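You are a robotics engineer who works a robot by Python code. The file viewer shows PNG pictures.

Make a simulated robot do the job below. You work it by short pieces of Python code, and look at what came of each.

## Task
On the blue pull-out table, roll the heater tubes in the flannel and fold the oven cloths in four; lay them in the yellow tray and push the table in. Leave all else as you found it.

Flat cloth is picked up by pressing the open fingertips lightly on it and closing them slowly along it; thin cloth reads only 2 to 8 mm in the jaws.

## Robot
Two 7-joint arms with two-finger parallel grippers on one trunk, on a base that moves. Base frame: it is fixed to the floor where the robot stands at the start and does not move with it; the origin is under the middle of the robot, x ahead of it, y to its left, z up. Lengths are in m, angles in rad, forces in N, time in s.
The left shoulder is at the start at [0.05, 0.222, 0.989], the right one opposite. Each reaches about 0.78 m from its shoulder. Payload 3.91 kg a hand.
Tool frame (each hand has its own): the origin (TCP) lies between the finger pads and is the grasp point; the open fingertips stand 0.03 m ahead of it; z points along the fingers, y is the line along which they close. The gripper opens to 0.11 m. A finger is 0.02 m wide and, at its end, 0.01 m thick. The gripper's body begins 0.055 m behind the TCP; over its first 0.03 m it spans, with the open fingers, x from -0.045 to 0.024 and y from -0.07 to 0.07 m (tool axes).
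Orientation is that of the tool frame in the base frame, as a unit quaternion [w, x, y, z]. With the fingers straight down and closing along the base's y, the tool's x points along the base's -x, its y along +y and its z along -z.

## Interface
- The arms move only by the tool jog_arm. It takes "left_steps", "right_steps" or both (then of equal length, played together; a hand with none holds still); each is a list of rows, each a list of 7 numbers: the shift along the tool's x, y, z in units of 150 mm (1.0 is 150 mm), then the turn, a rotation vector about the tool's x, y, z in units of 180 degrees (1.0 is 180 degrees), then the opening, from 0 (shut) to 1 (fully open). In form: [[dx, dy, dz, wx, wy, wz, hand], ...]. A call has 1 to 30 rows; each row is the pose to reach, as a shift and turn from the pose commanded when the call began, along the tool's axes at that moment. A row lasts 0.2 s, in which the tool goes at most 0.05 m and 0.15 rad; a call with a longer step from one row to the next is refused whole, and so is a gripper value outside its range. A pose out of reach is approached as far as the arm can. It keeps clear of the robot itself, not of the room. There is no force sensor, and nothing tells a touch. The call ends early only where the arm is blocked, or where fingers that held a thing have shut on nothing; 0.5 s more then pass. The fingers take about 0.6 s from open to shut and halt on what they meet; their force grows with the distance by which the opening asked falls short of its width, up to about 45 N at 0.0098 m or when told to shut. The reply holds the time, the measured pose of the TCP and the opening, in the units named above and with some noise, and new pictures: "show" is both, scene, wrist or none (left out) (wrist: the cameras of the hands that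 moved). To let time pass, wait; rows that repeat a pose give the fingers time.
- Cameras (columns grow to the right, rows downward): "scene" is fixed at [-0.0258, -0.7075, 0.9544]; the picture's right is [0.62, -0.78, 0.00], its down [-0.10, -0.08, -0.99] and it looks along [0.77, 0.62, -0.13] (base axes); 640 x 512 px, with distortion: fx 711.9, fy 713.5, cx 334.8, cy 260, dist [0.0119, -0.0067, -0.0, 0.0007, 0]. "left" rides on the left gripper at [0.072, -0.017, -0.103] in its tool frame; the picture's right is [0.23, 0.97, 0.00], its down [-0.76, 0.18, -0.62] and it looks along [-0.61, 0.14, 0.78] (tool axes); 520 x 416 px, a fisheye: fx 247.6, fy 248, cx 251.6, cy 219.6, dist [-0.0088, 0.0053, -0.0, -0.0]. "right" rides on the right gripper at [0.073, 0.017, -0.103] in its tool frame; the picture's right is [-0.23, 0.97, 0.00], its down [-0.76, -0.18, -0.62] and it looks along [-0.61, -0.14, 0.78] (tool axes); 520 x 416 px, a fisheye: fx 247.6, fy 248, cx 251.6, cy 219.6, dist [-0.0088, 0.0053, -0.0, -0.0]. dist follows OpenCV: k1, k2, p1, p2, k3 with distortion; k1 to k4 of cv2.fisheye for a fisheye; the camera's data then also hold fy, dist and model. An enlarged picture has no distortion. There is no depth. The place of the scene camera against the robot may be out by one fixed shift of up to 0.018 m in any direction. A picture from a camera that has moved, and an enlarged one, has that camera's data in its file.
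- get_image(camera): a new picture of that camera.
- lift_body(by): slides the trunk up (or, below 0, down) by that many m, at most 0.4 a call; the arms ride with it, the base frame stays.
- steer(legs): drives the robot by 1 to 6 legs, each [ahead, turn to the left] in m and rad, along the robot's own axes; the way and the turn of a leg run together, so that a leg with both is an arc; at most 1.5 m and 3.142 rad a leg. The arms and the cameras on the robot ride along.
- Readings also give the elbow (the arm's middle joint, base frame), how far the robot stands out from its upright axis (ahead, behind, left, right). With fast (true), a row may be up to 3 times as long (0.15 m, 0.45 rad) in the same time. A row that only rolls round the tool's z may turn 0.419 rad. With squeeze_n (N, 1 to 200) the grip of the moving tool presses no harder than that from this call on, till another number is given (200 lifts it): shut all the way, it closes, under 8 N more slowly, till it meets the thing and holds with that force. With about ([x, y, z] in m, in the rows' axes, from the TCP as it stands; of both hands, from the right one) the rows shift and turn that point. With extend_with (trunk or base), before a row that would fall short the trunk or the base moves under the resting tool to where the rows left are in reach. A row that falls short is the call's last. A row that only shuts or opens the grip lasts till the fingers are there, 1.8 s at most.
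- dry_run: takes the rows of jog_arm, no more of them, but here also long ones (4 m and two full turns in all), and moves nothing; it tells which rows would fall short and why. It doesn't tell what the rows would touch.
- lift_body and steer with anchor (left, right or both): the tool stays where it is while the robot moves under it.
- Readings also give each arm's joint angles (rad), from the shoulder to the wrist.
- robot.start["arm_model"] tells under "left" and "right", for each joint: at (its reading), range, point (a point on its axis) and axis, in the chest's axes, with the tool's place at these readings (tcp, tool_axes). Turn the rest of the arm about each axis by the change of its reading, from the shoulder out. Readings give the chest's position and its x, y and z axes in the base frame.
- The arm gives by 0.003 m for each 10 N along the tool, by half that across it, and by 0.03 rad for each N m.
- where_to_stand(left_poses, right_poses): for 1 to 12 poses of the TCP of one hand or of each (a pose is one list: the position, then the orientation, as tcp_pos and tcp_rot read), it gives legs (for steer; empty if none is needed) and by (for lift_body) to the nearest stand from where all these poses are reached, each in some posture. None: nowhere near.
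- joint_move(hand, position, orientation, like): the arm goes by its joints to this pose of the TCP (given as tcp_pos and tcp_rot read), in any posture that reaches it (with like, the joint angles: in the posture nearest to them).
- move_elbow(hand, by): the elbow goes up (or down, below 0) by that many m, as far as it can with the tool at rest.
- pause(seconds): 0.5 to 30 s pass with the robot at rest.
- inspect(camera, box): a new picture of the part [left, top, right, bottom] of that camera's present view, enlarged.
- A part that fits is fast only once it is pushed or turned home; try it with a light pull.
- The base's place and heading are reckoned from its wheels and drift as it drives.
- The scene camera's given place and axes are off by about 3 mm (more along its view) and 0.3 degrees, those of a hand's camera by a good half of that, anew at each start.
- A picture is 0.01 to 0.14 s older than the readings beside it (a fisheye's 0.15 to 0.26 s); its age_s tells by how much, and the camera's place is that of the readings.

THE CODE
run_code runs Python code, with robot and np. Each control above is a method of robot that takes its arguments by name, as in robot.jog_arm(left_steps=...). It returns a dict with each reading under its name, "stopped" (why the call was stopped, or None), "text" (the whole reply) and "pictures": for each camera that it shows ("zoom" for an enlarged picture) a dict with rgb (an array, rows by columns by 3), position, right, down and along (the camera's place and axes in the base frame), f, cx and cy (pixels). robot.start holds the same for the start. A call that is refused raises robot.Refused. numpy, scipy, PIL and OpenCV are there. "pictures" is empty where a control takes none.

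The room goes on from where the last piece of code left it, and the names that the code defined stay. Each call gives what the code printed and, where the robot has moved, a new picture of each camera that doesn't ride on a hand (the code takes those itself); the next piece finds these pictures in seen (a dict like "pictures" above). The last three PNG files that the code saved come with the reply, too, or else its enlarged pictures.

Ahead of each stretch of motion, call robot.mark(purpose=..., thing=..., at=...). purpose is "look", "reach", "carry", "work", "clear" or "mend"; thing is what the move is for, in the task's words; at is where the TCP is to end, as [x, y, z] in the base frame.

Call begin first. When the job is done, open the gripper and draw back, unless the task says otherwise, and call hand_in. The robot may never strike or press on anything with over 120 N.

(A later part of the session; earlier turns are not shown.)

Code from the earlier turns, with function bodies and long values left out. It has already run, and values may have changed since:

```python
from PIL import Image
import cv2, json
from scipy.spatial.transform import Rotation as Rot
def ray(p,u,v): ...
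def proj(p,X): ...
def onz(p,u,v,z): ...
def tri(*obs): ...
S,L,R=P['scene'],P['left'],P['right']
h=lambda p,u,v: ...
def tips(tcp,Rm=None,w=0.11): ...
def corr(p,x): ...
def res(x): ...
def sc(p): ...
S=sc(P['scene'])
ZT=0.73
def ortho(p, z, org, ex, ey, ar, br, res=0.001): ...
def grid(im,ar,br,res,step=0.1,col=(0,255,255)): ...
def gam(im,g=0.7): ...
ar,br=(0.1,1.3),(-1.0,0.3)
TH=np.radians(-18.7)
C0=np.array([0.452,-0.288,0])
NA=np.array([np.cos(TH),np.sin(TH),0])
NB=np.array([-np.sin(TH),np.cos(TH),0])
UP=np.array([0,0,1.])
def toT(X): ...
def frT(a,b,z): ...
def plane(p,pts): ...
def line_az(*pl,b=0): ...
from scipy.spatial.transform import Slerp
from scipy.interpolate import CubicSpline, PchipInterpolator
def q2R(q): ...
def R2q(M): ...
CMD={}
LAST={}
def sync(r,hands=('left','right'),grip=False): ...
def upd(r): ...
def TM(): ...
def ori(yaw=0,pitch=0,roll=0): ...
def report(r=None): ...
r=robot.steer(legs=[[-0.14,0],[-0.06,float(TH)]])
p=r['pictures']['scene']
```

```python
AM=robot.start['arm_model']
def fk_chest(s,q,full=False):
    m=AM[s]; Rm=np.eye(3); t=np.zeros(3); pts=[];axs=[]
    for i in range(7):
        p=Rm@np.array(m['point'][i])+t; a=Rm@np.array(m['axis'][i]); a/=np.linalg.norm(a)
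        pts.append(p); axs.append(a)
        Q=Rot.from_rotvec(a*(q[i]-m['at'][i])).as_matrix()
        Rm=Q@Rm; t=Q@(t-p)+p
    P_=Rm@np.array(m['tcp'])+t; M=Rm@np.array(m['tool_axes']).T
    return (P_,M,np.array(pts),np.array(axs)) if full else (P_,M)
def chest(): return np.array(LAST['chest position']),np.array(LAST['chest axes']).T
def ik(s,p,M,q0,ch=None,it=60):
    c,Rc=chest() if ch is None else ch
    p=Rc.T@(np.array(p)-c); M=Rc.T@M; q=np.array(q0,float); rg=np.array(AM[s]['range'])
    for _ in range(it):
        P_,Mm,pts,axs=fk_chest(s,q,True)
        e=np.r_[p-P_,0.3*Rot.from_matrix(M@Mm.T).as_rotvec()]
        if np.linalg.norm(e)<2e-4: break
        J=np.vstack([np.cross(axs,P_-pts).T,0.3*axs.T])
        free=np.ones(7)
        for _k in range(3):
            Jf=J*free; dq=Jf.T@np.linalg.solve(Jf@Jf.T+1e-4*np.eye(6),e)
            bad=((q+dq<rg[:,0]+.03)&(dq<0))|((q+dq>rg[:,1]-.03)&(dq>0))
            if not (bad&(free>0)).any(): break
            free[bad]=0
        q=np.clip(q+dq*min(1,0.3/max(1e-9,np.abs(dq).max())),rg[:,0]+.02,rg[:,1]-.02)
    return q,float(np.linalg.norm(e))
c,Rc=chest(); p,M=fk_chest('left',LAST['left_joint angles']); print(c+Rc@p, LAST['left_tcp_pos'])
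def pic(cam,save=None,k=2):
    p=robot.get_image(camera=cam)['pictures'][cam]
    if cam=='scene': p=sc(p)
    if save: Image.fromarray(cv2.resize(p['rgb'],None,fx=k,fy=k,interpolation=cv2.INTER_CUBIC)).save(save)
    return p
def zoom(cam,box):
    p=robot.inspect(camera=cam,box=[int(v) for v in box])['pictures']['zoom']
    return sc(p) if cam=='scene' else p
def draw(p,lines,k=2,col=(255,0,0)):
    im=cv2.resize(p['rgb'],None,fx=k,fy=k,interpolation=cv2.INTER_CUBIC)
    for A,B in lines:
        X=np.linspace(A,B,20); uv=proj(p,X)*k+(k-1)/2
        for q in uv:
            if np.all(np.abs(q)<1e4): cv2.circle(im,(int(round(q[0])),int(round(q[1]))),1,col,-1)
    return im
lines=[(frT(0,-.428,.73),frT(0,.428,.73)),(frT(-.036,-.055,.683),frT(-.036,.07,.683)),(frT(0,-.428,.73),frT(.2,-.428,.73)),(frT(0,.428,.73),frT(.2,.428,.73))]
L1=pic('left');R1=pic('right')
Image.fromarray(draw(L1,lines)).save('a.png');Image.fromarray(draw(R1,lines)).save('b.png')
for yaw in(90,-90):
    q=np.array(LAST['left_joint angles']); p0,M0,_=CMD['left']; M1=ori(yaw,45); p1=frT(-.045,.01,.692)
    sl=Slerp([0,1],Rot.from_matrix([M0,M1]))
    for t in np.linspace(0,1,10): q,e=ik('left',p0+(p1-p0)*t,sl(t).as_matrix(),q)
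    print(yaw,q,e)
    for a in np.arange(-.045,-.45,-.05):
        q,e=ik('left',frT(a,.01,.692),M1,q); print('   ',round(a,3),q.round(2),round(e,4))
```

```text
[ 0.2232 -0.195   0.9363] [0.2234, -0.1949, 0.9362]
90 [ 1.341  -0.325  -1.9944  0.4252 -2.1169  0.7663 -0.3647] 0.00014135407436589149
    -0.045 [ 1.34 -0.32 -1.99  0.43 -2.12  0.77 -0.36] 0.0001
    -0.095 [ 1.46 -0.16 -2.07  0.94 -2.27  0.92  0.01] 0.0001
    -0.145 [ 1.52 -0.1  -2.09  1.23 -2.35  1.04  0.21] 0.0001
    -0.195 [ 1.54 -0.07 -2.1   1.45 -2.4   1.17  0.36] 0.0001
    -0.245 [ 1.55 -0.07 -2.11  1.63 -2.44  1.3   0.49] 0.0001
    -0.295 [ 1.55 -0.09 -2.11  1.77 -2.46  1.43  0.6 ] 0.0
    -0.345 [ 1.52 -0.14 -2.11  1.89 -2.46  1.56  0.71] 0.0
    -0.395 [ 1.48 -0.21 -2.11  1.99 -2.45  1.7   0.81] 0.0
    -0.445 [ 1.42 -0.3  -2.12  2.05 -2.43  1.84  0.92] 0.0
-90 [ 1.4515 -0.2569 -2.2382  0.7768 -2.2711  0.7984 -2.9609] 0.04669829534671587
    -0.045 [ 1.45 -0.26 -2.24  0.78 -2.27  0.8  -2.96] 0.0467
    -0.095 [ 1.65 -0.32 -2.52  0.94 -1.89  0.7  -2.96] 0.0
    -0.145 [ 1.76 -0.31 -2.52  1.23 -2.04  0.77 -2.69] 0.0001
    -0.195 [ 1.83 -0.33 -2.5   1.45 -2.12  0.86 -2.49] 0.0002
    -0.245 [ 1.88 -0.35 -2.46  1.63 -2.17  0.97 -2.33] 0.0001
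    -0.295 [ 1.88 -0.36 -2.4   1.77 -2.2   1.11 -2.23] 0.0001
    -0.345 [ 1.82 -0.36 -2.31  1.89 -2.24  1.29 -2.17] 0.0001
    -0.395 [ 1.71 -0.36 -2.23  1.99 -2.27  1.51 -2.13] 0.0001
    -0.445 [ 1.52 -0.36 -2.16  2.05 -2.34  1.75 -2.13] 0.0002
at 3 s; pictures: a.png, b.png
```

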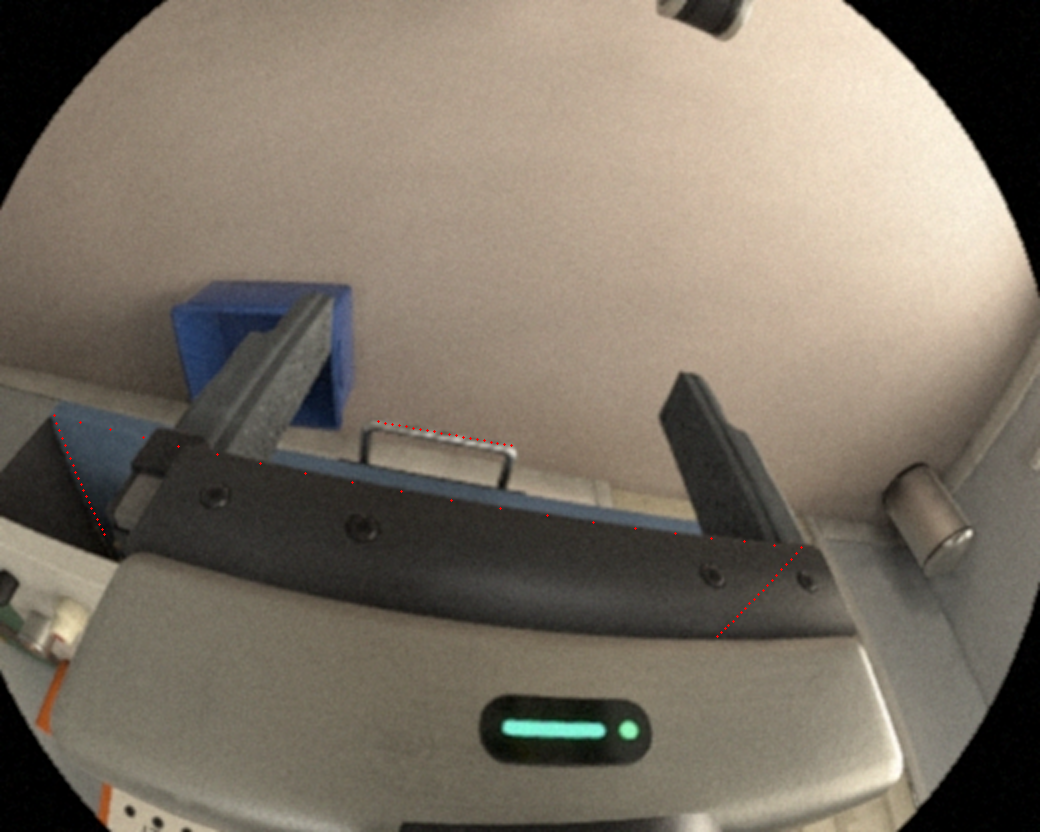

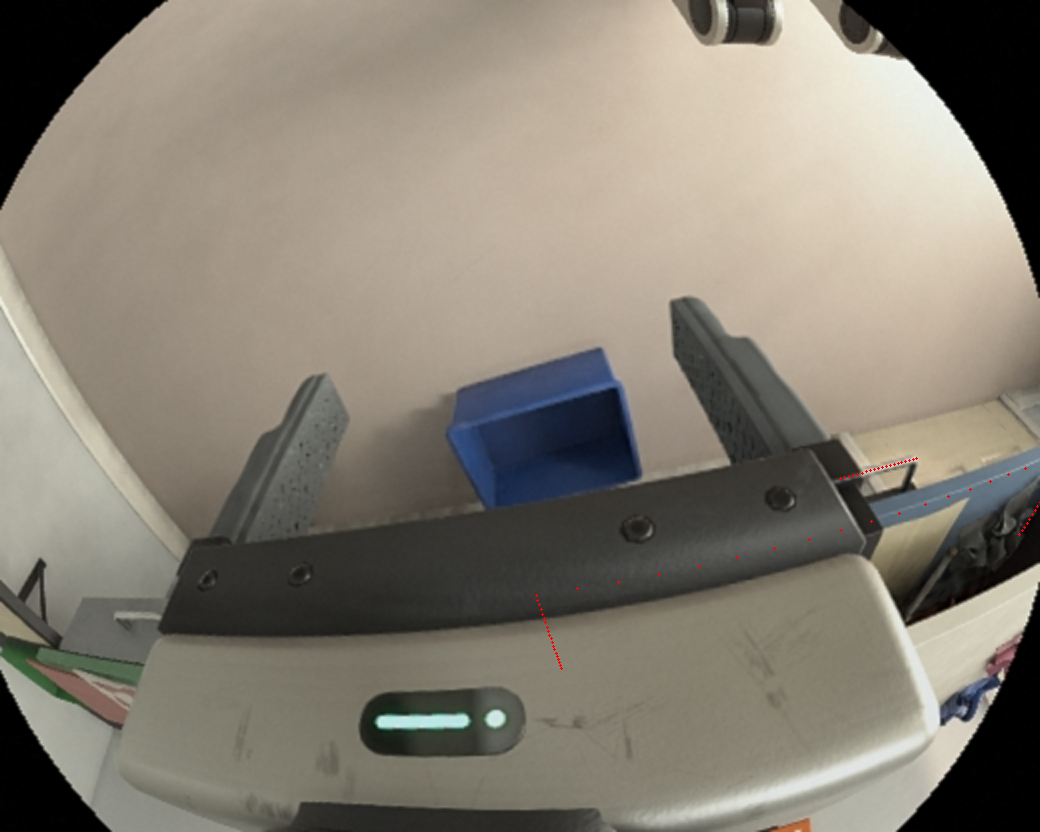

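```python
def W(a,b,z,M=None,g=None,t=None): return dict(p=frT(a,b,z),M=M,g=g,t=t)
def plan(left=None,right=None,v=0.2,w=0.65,lin=False,ease=True):
    H={s:x for s,x in(('left',left),('right',right)) if x}
    n=max(len(x) for x in H.values()); K={}
    for s,x in H.items():
        cur=list(CMD[s]); ks=[cur]
        for i in range(n):
            y=x[i] if i<len(x) and x[i] is not None else dict(p=None,M=None,g=None)
            cur=[cur[0] if y['p'] is None else np.array(y['p']),cur[1] if y['M'] is None else y['M'],cur[2] if y['g'] is None else y['g']/0.11]
            ks.append(cur)
        K[s]=ks
    dt=[]
    for i in range(n):
        d=0.2
        for s,ks in K.items():
            d=max(d,np.linalg.norm(ks[i+1][0]-ks[i][0])/v,Rot.from_matrix(ks[i+1][1]@ks[i][1].T).magnitude()/w)
            if i<len(H[s]) and H[s][i] is not None and H[s][i].get('t'): d=max(d,H[s][i]['t'])
        dt.append(d)
    N=[int(np.ceil(d/0.2-1e-6)) for d in dt]
    for _ in range(200):
        T=np.r_[0,np.cumsum(N)]; ts=np.arange(1,T[-1]+1); out={}; bad=set()
        for s,ks in K.items():
            Pp=np.array([toT(k[0]) for k in ks])
            if lin or n==1: pp=np.stack([np.interp(ts,T,Pp[:,j]) for j in range(3)],1)
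            else: pp=PchipInterpolator(T,Pp)(ts)
            Ms=Slerp(T,Rot.from_matrix([k[1] for k in ks]))(ts).as_matrix()
            gs=np.interp(ts,T,[k[2] for k in ks])
            out[s]=[[frT(*pp[i]),Ms[i],float(np.clip(gs[i],0,1))] for i in range(len(ts))]
            prev=ks[0]
            for i,c in enumerate(out[s]):
                if np.linalg.norm(c[0]-prev[0])>0.0492 or Rot.from_matrix(c[1]@prev[1].T).magnitude()>0.147: bad.add(int(np.searchsorted(T,i+1)-1))
                prev=c
        if not bad: return out
        for b in bad: N[b]+=1
def rows_of(base,seq):
    p0,M0,_=base
    return [[float(x) for x in np.r_[M0.T@(p-p0)/0.15,Rot.from_matrix(M0.T@M).as_rotvec()/np.pi,g]] for p,M,g in seq]
def play(out,quiet=False,**kw):
    n=len(next(iter(out.values()))); i=0; nch=int(np.ceil(n/30)); ch=int(np.ceil(n/nch))
    while i<n:
        j=min(n,i+ch)
        args={s+'_steps':rows_of(CMD[s],seq[i:j]) for s,seq in out.items()}
        r=robot.jog_arm(**args,**kw); upd(r)
        if r['stopped']:
            print('STOPPED',r['stopped']); print(r['text'])
            sync(r,list(out)); 
            for s in out: CMD[s][2]=out[s][j-1][2] if out[s][j-1][2]==out[s][i][2] else min(1,r[s+'_gripper_width']/0.11)
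            report(); raise RuntimeError('stopped')
        extra=[l for l in r['text'].split('\n') if not any(l.startswith(k) for k in('clock','left_','right_','trunk travel','robot x','stands out','chest'))]
        if extra: print('NOTE',extra)
        for s,seq in out.items(): CMD[s]=list(seq[j-1])
        i=j
    if not quiet: report()
    return r
def go(left=None,right=None,v=0.2,w=0.65,lin=False,quiet=False,**kw):
    return play(plan(left,right,v,w,lin),quiet=quiet,**kw)
def dry(left=None,right=None,v=0.2,w=0.65,lin=False):
    out=plan(left,right,v,w,lin); n=len(next(iter(out.values())))
    idx=np.unique(np.round(np.linspace(0,n-1,min(n,30))).astype(int))
    r=robot.dry_run(**{s+'_steps':rows_of(CMD[s],[seq[i] for i in idx]) for s,seq in out.items()})
    print('DRY',n,'rows:',r['text']); return r
def mark(purpose,thing,a,b,z): robot.mark(purpose=purpose,thing=thing,at=[float(v) for v in frT(a,b,z)])
MH=ori(90,45)
dry(left=[W(-.10,.01,.747,MH,.04),W(-.045,.01,.692)])
mark('reach','handle of the blue pull-out table',-.045,.01,.692)
go(left=[W(-.085,.01,.732,MH,.04)])
L2=pic('left'); Image.fromarray(draw(L2,lines)).save('a.png')
z=zoom('scene',[160,330,400,512]); Image.fromarray(draw(z,lines+[(t,t) for t in tips(LAST['left_tcp_pos'],CMD['left'][1],0.04)])).save('b.png')
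```

```text
DRY 16 rows: every row is in reach
NOTE ["left joints allow a turn about the tool's z of: [2.967, -3.491]"]
left T [-0.0856  0.0098  0.7318] err [-0.0006 -0.0002 -0.0002] rot err 0.003 w 0.0396 q [1.499, -0.126, -1.955, 0.963, -2.257, 0.979, -0.091] elb [-0.366  0.24   0.961]
right T [-0.3773 -0.3757  0.9264] err [-0.0003 -0.0001  0.0003] rot err 0.0 w 0.11 q [0.206, 1.927, -0.054, 1.855, 1.95, -1.623, 0.248] elb [-0.661 -0.427  1.094]
base [-0.7095  0.0725  0.    ] -0.09 chest [-0.1953, 0.0094, 0.9893] clock 5.9 stopped None
at 6 s; pictures: scene, a.png, b.png
```

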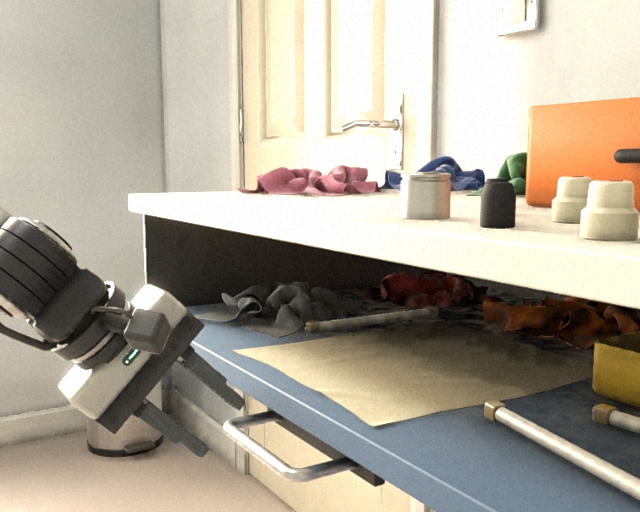

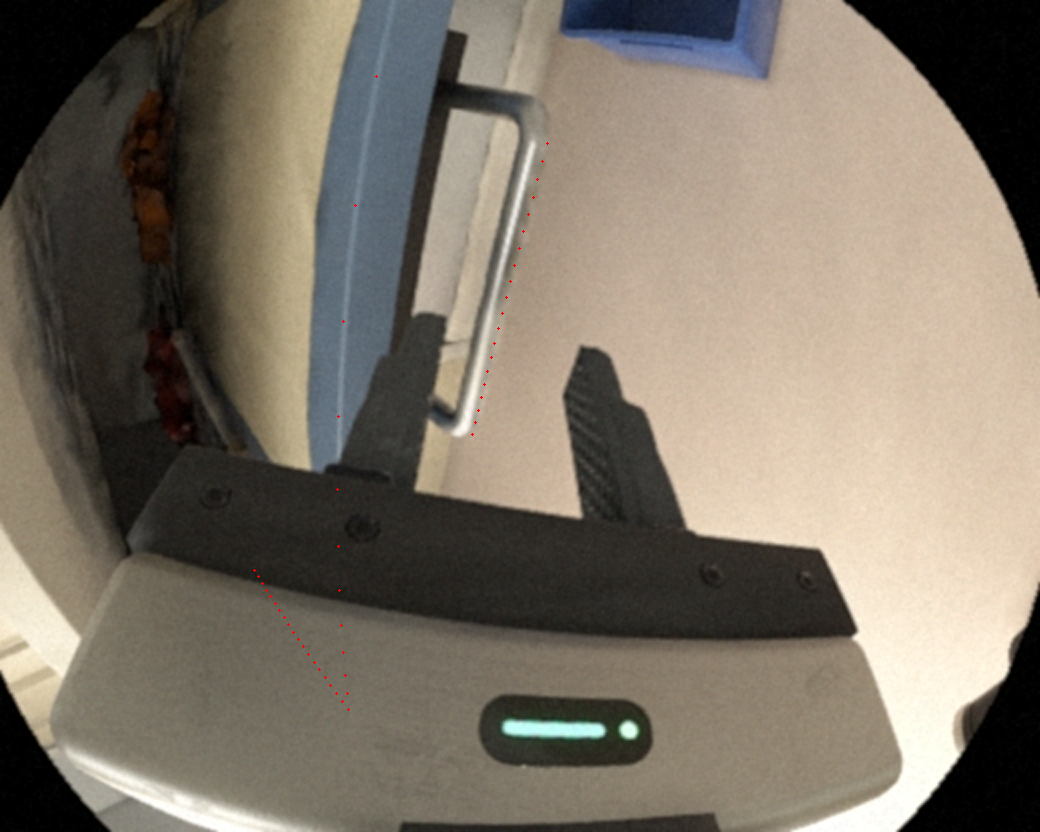

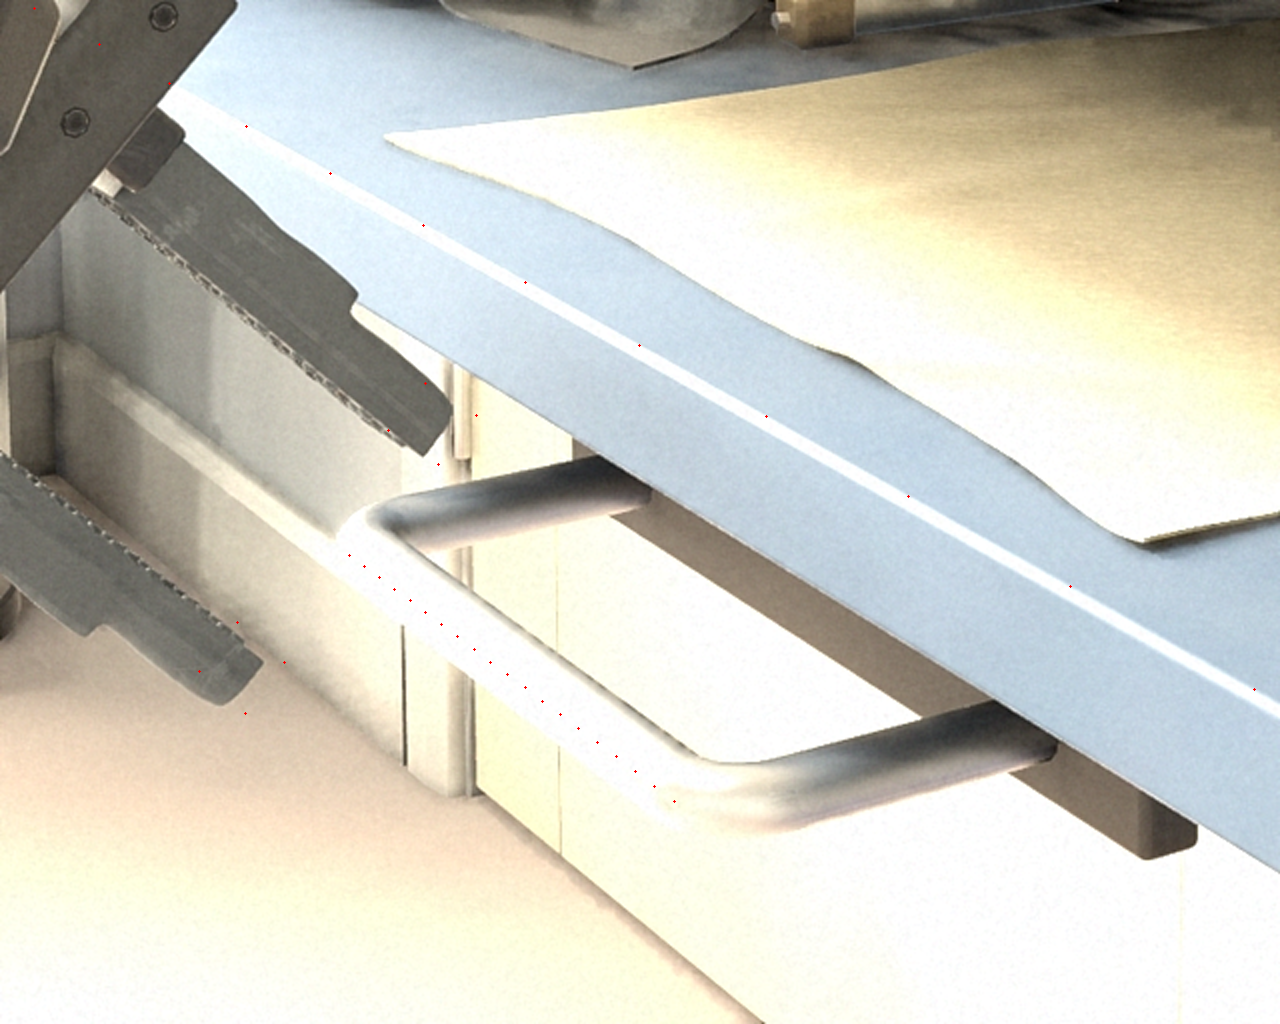

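```python
go(left=[W(-.0395,.01,.6935,t=.6)],quiet=True)
r=go(left=[W(-.0395,.01,.6935,g=0)],squeeze_n=25)
assert 0.005<LAST['left_gripper_width']<0.02
mark('work','pull out the blue pull-out table',-.32,.01,.6935)
go(left=[W(-.05,.01,.6935,t=.4),W(-.30,.01,.6935),W(-.32,.01,.6935,t=.4)],v=0.12)
L2=pic('left','a.png');R2=pic('right','b.png')
```

```text
NOTE ["left joints allow a turn about the tool's z of: [2.618, -3.491]"]
NOTE ["left joints allow a turn about the tool's z of: [2.618, -3.491]"]
left T [-0.04    0.0104  0.6929] err [-0.0005  0.0004 -0.0006] rot err 0.004 w 0.0119 q [1.309, -0.363, -1.916, 0.318, -2.136, 0.749, -0.457] elb [-0.397  0.173  0.912]
right T [-0.3772 -0.3758  0.9263] err [-0.0003 -0.0002  0.0002] rot err 0.0 w 0.11 q [0.206, 1.927, -0.054, 1.854, 1.951, -1.623, 0.248] elb [-0.661 -0.427  1.094]
base [-0.7095  0.0725  0.    ] -0.09 chest [-0.1952, 0.0093, 0.9893] clock 8.7 stopped None
NOTE ["left joints allow a turn about the tool's z of: [4.014, -2.793]"]
left T [-0.313   0.0115  0.6933] err [ 0.007   0.0015 -0.0002] rot err 0.015 w 0.0119 q [1.494, -0.084, -2.077, 1.827, -2.508, 1.522, 0.609] elb [-0.365  0.254  0.957]
right T [-0.3766 -0.3757  0.926 ] err [ 0.0003 -0.0001 -0.0001] rot err 0.0 w 0.11 q [0.206, 1.925, -0.056, 1.855, 1.95, -1.623, 0.248] elb [-0.661 -0.427  1.094]
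base [-0.7095  0.0725  0.    ] -0.09 chest [-0.1946, 0.0091, 0.9897] clock 12.1 stopped None
at 12 s; pictures: scene, a.png, b.png
```

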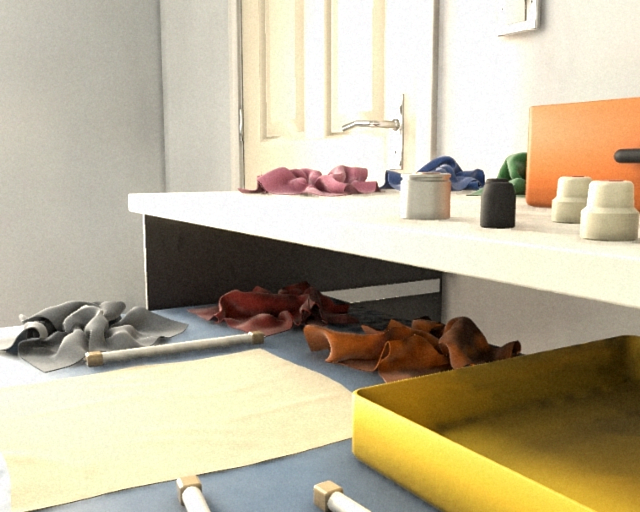

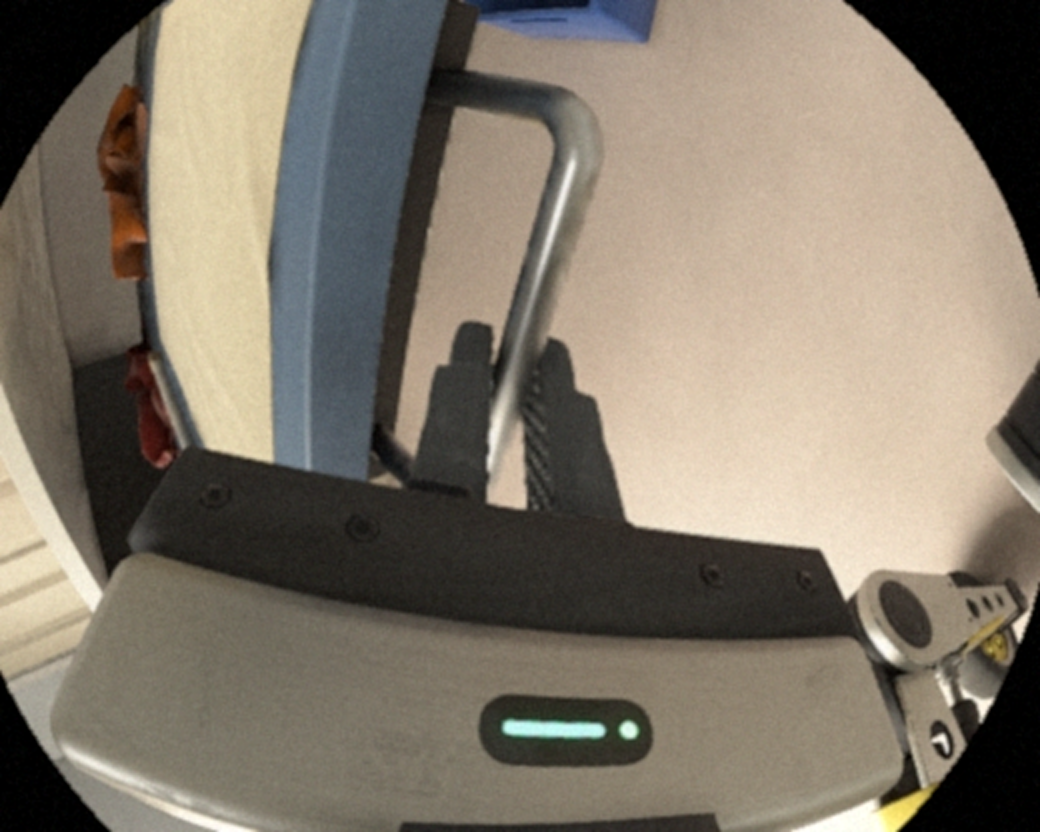

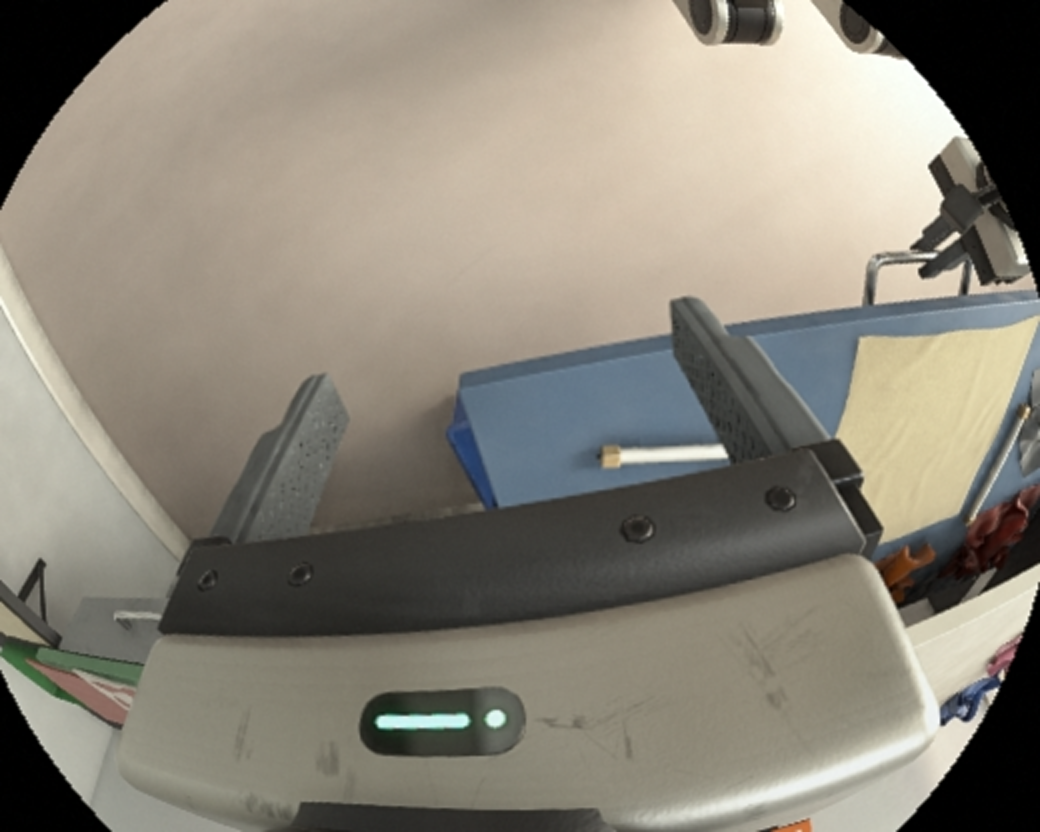

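```python
S_mid=pic('scene'); Z_tray=zoom('scene',[340,300,640,512]); Z_red=zoom('scene',[170,250,400,380]); Z_or=zoom('scene',[290,280,540,400])
off=CMD['left'][0]-np.array(LAST['left_tcp_pos'])
def drive(legs,**kw):
    c0,R0=chest()
    r=robot.steer(legs=legs,**kw); upd(r)
    c1,R1_=chest(); D=R1_@R0.T
    for s in CMD:
        if kw.get('anchor') in (s,'both'): continue
        CMD[s][0]=c1+D@(CMD[s][0]-c0); CMD[s][1]=D@CMD[s][1]
    report(); return r
mark('work','pull out the blue pull-out table',-.47,.01,.6935)
r=drive([[-0.15,0]])
Image.fromarray(Z_tray['rgb']).save('a.png')
R2=pic('right','b.png');L2=pic('left','c.png')
```

```text
left T [-0.4716  0.0122  0.6934] err [ 0.0019  0.0018 -0.0004] rot err 0.009 w 0.0119 q [1.492, -0.086, -2.073, 1.838, -2.499, 1.534, 0.614] elb [-0.518  0.253  0.957]
right T [-0.5305 -0.3751  0.9263] err [ 0.0003 -0.     -0.0002] rot err 0.001 w 0.11 q [0.206, 1.925, -0.056, 1.855, 1.95, -1.621, 0.248] elb [-0.814 -0.428  1.094]
base [-0.8605  0.0724  0.    ] -0.21 chest [-0.34, 0.0591, 0.9897] clock 13.7 stopped None
at 14 s; pictures: scene, a.png, b.png, c.png
```

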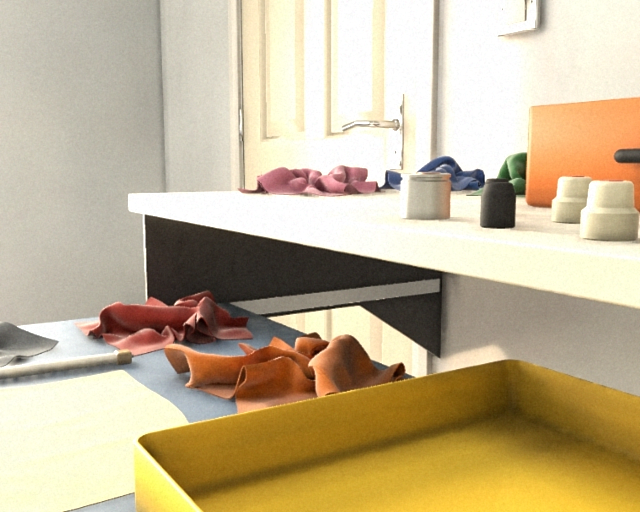

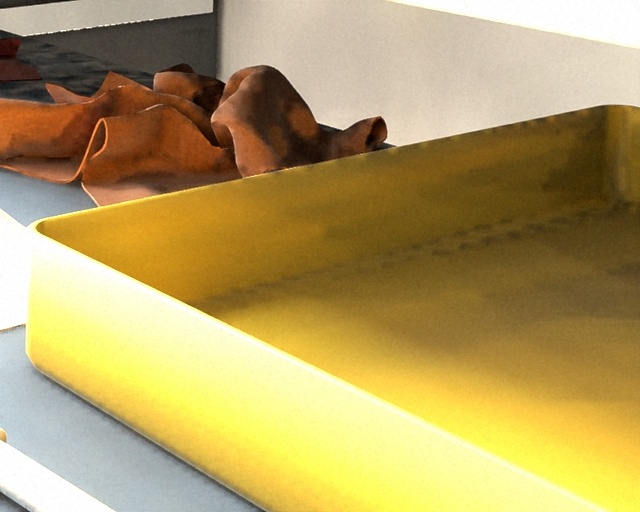

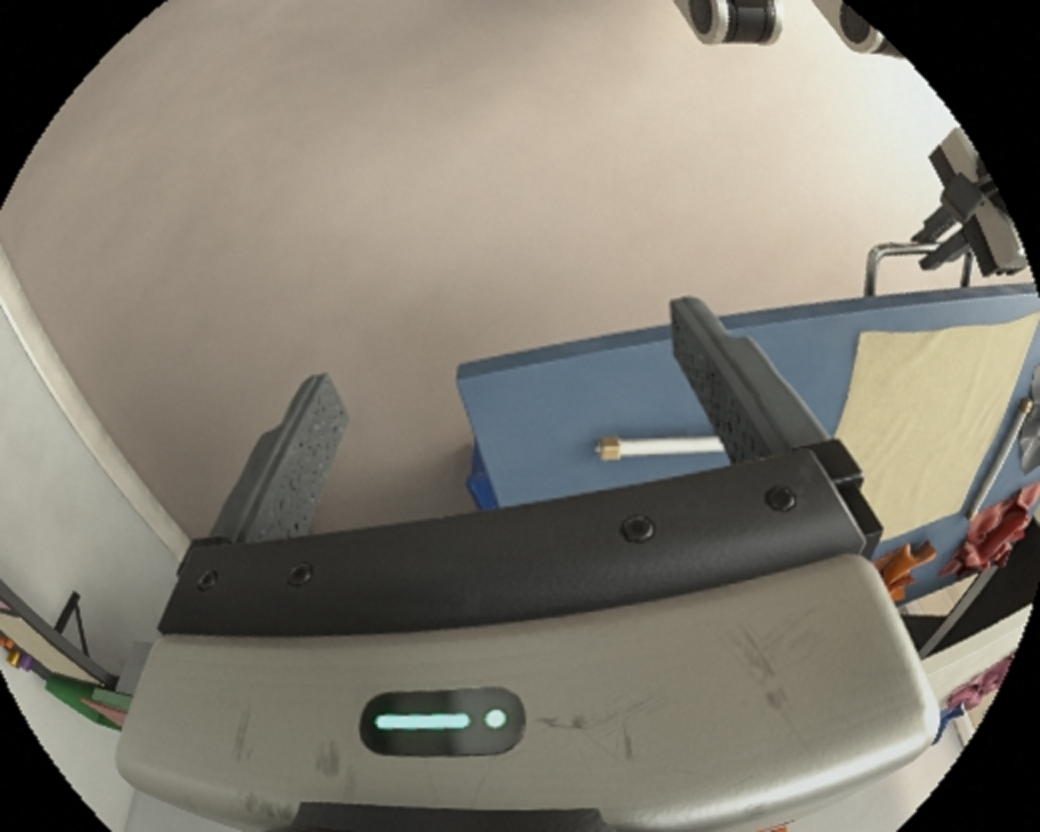

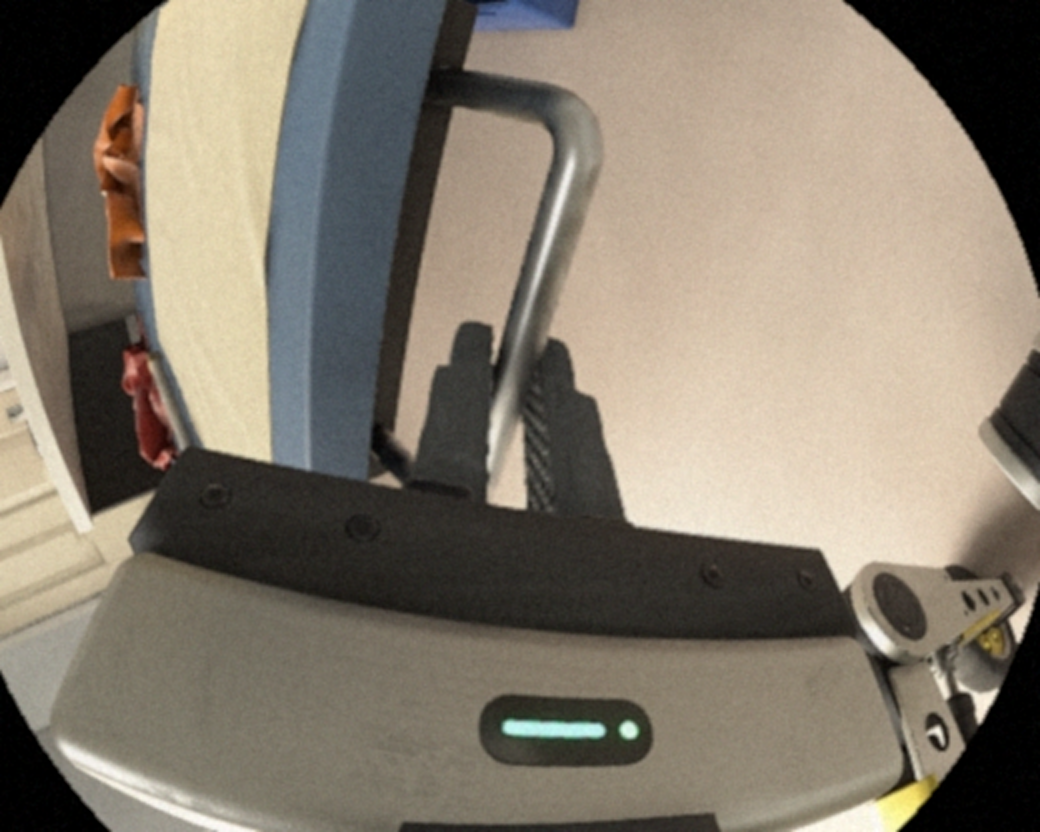

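```python
S2=pic('scene')
print('rear edge',[toT(onz(S2,u,v,.73)) for u,v in[(229,304),(300,332),(410,376)]])
print('tray near-left bottom, mid', toT(onz(S_mid,354,452,.73)))
for z in(.765,.77,.775,.78): print(z,toT(onz(S_mid,354,392,z)),toT(onz(S2,137,440,z)),toT(onz(S2,513,360,z)))
mark('work','pull out the blue pull-out table',-.54,.01,.6935)
a0=toT(CMD['left'][0])
go(left=[W(a0[0]-.06,a0[1],.6935)],v=0.05)
```

```text
rear edge [array([0.1309, 0.4283, 0.73  ]), array([0.1319, 0.2128, 0.73  ]), array([ 0.1316, -0.0109,  0.73  ])]
tray near-left bottom, mid [-0.0234 -0.1378  0.73  ]
0.765 [-0.0041 -0.1093  0.765 ] [-0.1784 -0.1131  0.765 ] [ 0.1699 -0.1124  0.765 ]
0.77 [-0.0126 -0.1218  0.77  ] [-0.182  -0.1254  0.77  ] [ 0.1566 -0.1248  0.77  ]
0.775 [-0.0211 -0.1342  0.775 ] [-0.1857 -0.1378  0.775 ] [ 0.1432 -0.1372  0.775 ]
0.78 [-0.0296 -0.1467  0.78  ] [-0.1894 -0.1502  0.78  ] [ 0.1299 -0.1496  0.78  ]
NOTE ["left joints allow a turn about the tool's z of: [4.014, -2.618]"]
left T [-0.5249  0.0124  0.6933] err [ 0.0086  0.0019 -0.0002] rot err 0.023 w 0.0119 q [1.449, -0.152, -2.086, 1.95, -2.512, 1.693, 0.733] elb [-0.524  0.234  0.945]
right T [-0.5307 -0.3754  0.926 ] err [ 0.0002 -0.0003 -0.0005] rot err 0.001 w 0.11 q [0.206, 1.925, -0.056, 1.855, 1.95, -1.621, 0.248] elb [-0.814 -0.427  1.094]
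base [-0.8611  0.0724  0.    ] -0.21 chest [-0.3401, 0.0589, 0.9897] clock 15.5 stopped None
at 16 s; pictures: scene
```

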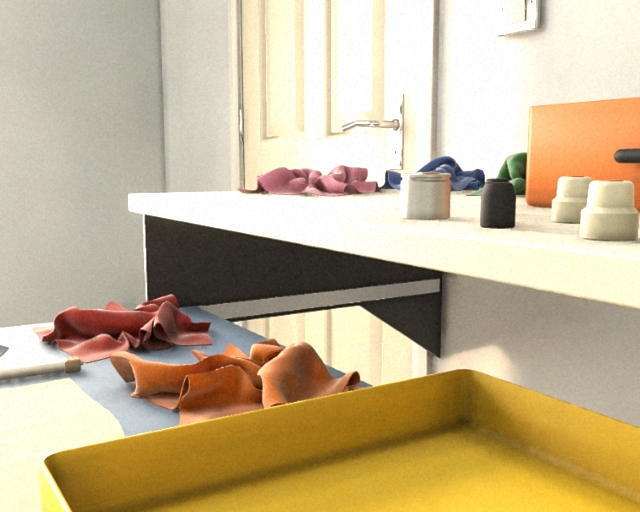

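```python
for step in (0.01,0.015,0.015,0.015):
    a0=toT(CMD['left'][0]); m0=toT(LAST['left_tcp_pos'])[0]
    go(left=[W(a0[0]-step,a0[1],.6935,t=.4)],quiet=True)
    m1=toT(LAST['left_tcp_pos'])[0]; err=m1-toT(CMD['left'][0])[0]
    print(step,m0-m1,err,LAST['left_gripper_width'])
    if err>0.0115: break
report()
S2=pic('scene','a.png'); L2=pic('left','b.png')
```

```text
NOTE ["left joints allow a turn about the tool's z of: [4.014, -2.618]"]
0.01 0.009929738180686876 0.008694483034818679 0.0119
NOTE ["left joints allow a turn about the tool's z of: [4.014, -2.618]"]
0.015 0.014894607271030202 0.00879987576378849 0.0119
NOTE ["left joints allow a turn about the tool's z of: [4.014, -2.443]"]
0.015 0.015653838362628125 0.008146037401160378 0.0119
NOTE ["left joints allow a turn about the tool's z of: [4.014, -2.443]"]
0.015 0.01476782494419715 0.008378212456963241 0.0119
left T [-0.5801  0.0125  0.6934] err [ 0.0084  0.002  -0.0001] rot err 0.023 w 0.0119 q [1.384, -0.243, -2.098, 2.03, -2.496, 1.852, 0.845] elb [-0.534  0.208  0.927]
right T [-0.5305 -0.3753  0.9261] err [ 0.0004 -0.0002 -0.0004] rot err 0.001 w 0.11 q [0.206, 1.925, -0.056, 1.855, 1.95, -1.621, 0.248] elb [-0.814 -0.428  1.094]
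base [-0.861   0.0724  0.    ] -0.21 chest [-0.3399, 0.0589, 0.9897] clock 18.5 stopped None
at 19 s; pictures: scene, a.png, b.png
```

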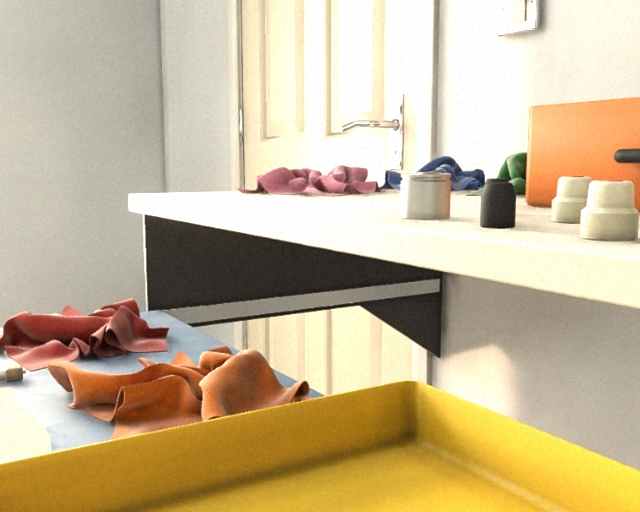

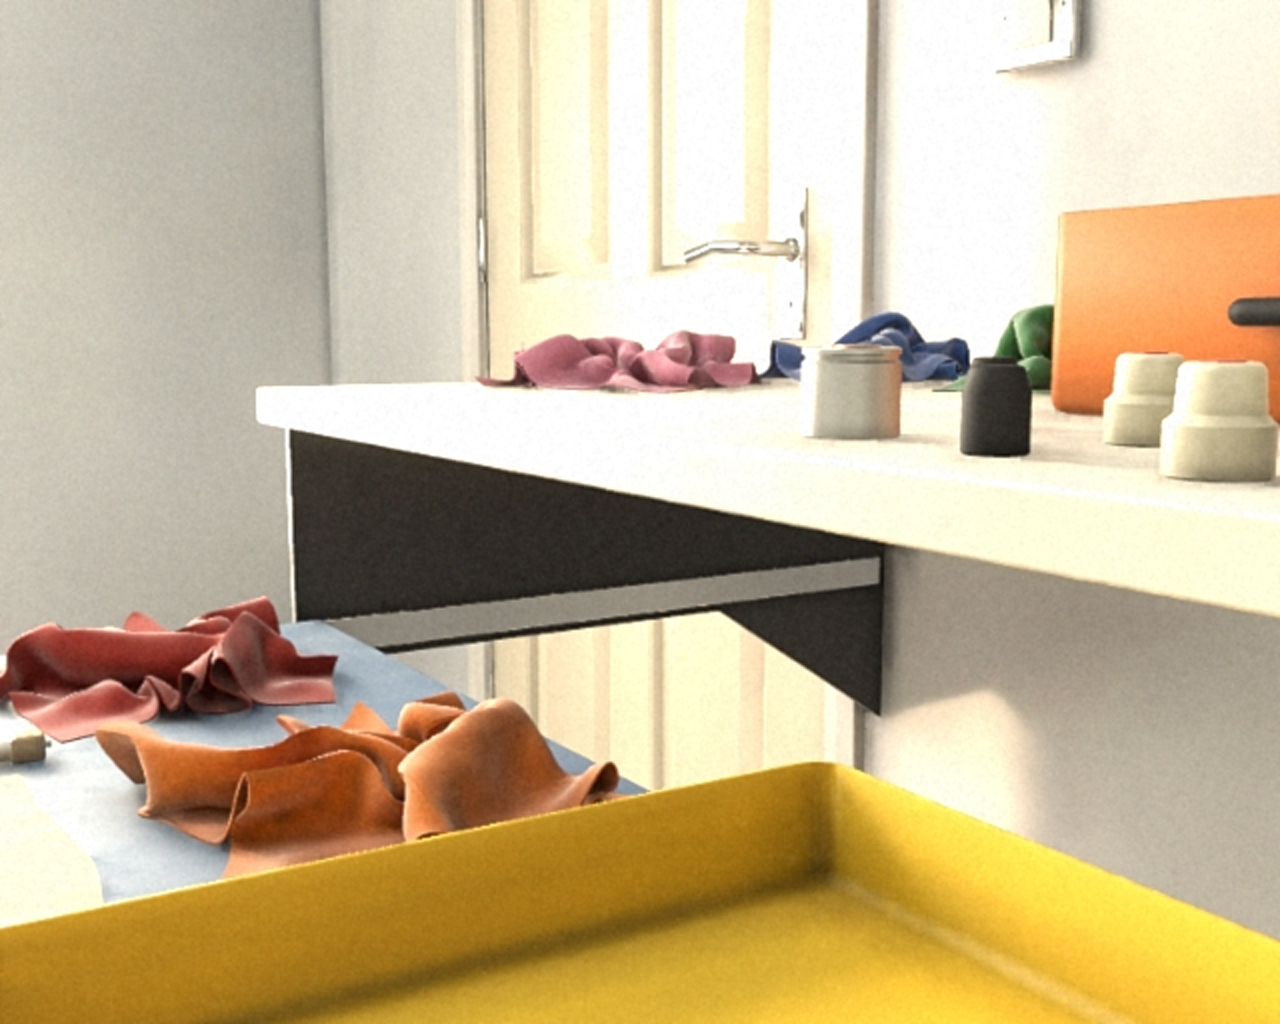

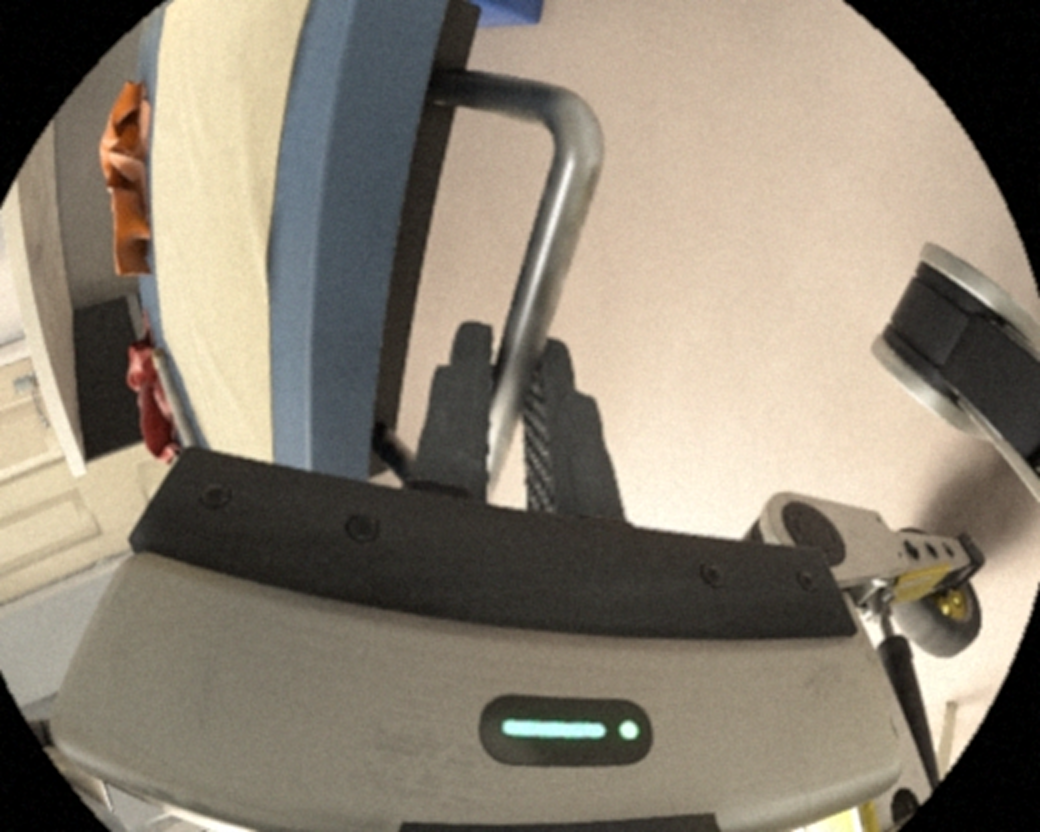

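```python
_play=play
import io,contextlib
def play(out,quiet=False,**kw):
    buf=io.StringIO()
    try:
        with contextlib.redirect_stdout(buf): r=_play(out,quiet=quiet,**kw)
    finally:
        for l in buf.getvalue().split('\n'):
            if l and not (l.startswith('NOTE') and all('joints allow a turn' in x for x in eval(l[5:]))): print(l)
    return r
HANDLE_OUT=toT(LAST['left_tcp_pos'])
M0=ori(0,0)
wl=[W(-.580,.0125,.6935,g=.04,t=.6),W(-.607,.0125,.725,t=.4),W(-.58,.05,.83,ori(75,25)),W(-.40,.20,1.03,ori(0,10),.05)]
wr=[None,None,W(-.51,-.35,.96),W(-.40,-.20,1.03,ori(0,10),.05)]
dry(left=wl,right=wr)
mark('clear','handle of the blue pull-out table',-.607,.0125,.725)
go(left=wl[:2],squeeze_n=200,quiet=True)
Lb=pic('left','c.png')
mark('reach','heater tubes',-.40,.20,1.03)
go(left=wl[2:],right=wr[2:])
L3=pic('left','a.png');R3=pic('right','b.png')
```

```text
DRY 20 rows: every row is in reach
left T [-0.402   0.2022  1.0305] err [-0.002   0.0022  0.0005] rot err 0.012 w 0.0488 q [2.079, 0.538, -1.518, 1.532, -1.293, 1.805, -2.096] elb [-0.579  0.431  1.12 ]
right T [-0.3999 -0.1999  1.0295] err [ 0.0001  0.0001 -0.0005] rot err 0.006 w 0.0499 q [-0.513, 2.416, 0.778, 1.56, 2.189, -1.484, 0.548] elb [-0.687 -0.335  1.185]
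base [-0.8611  0.0724  0.    ] -0.21 chest [-0.3405, 0.0591, 0.9902] clock 23.7 stopped None
at 24 s; pictures: scene, c.png, a.png, b.png
```

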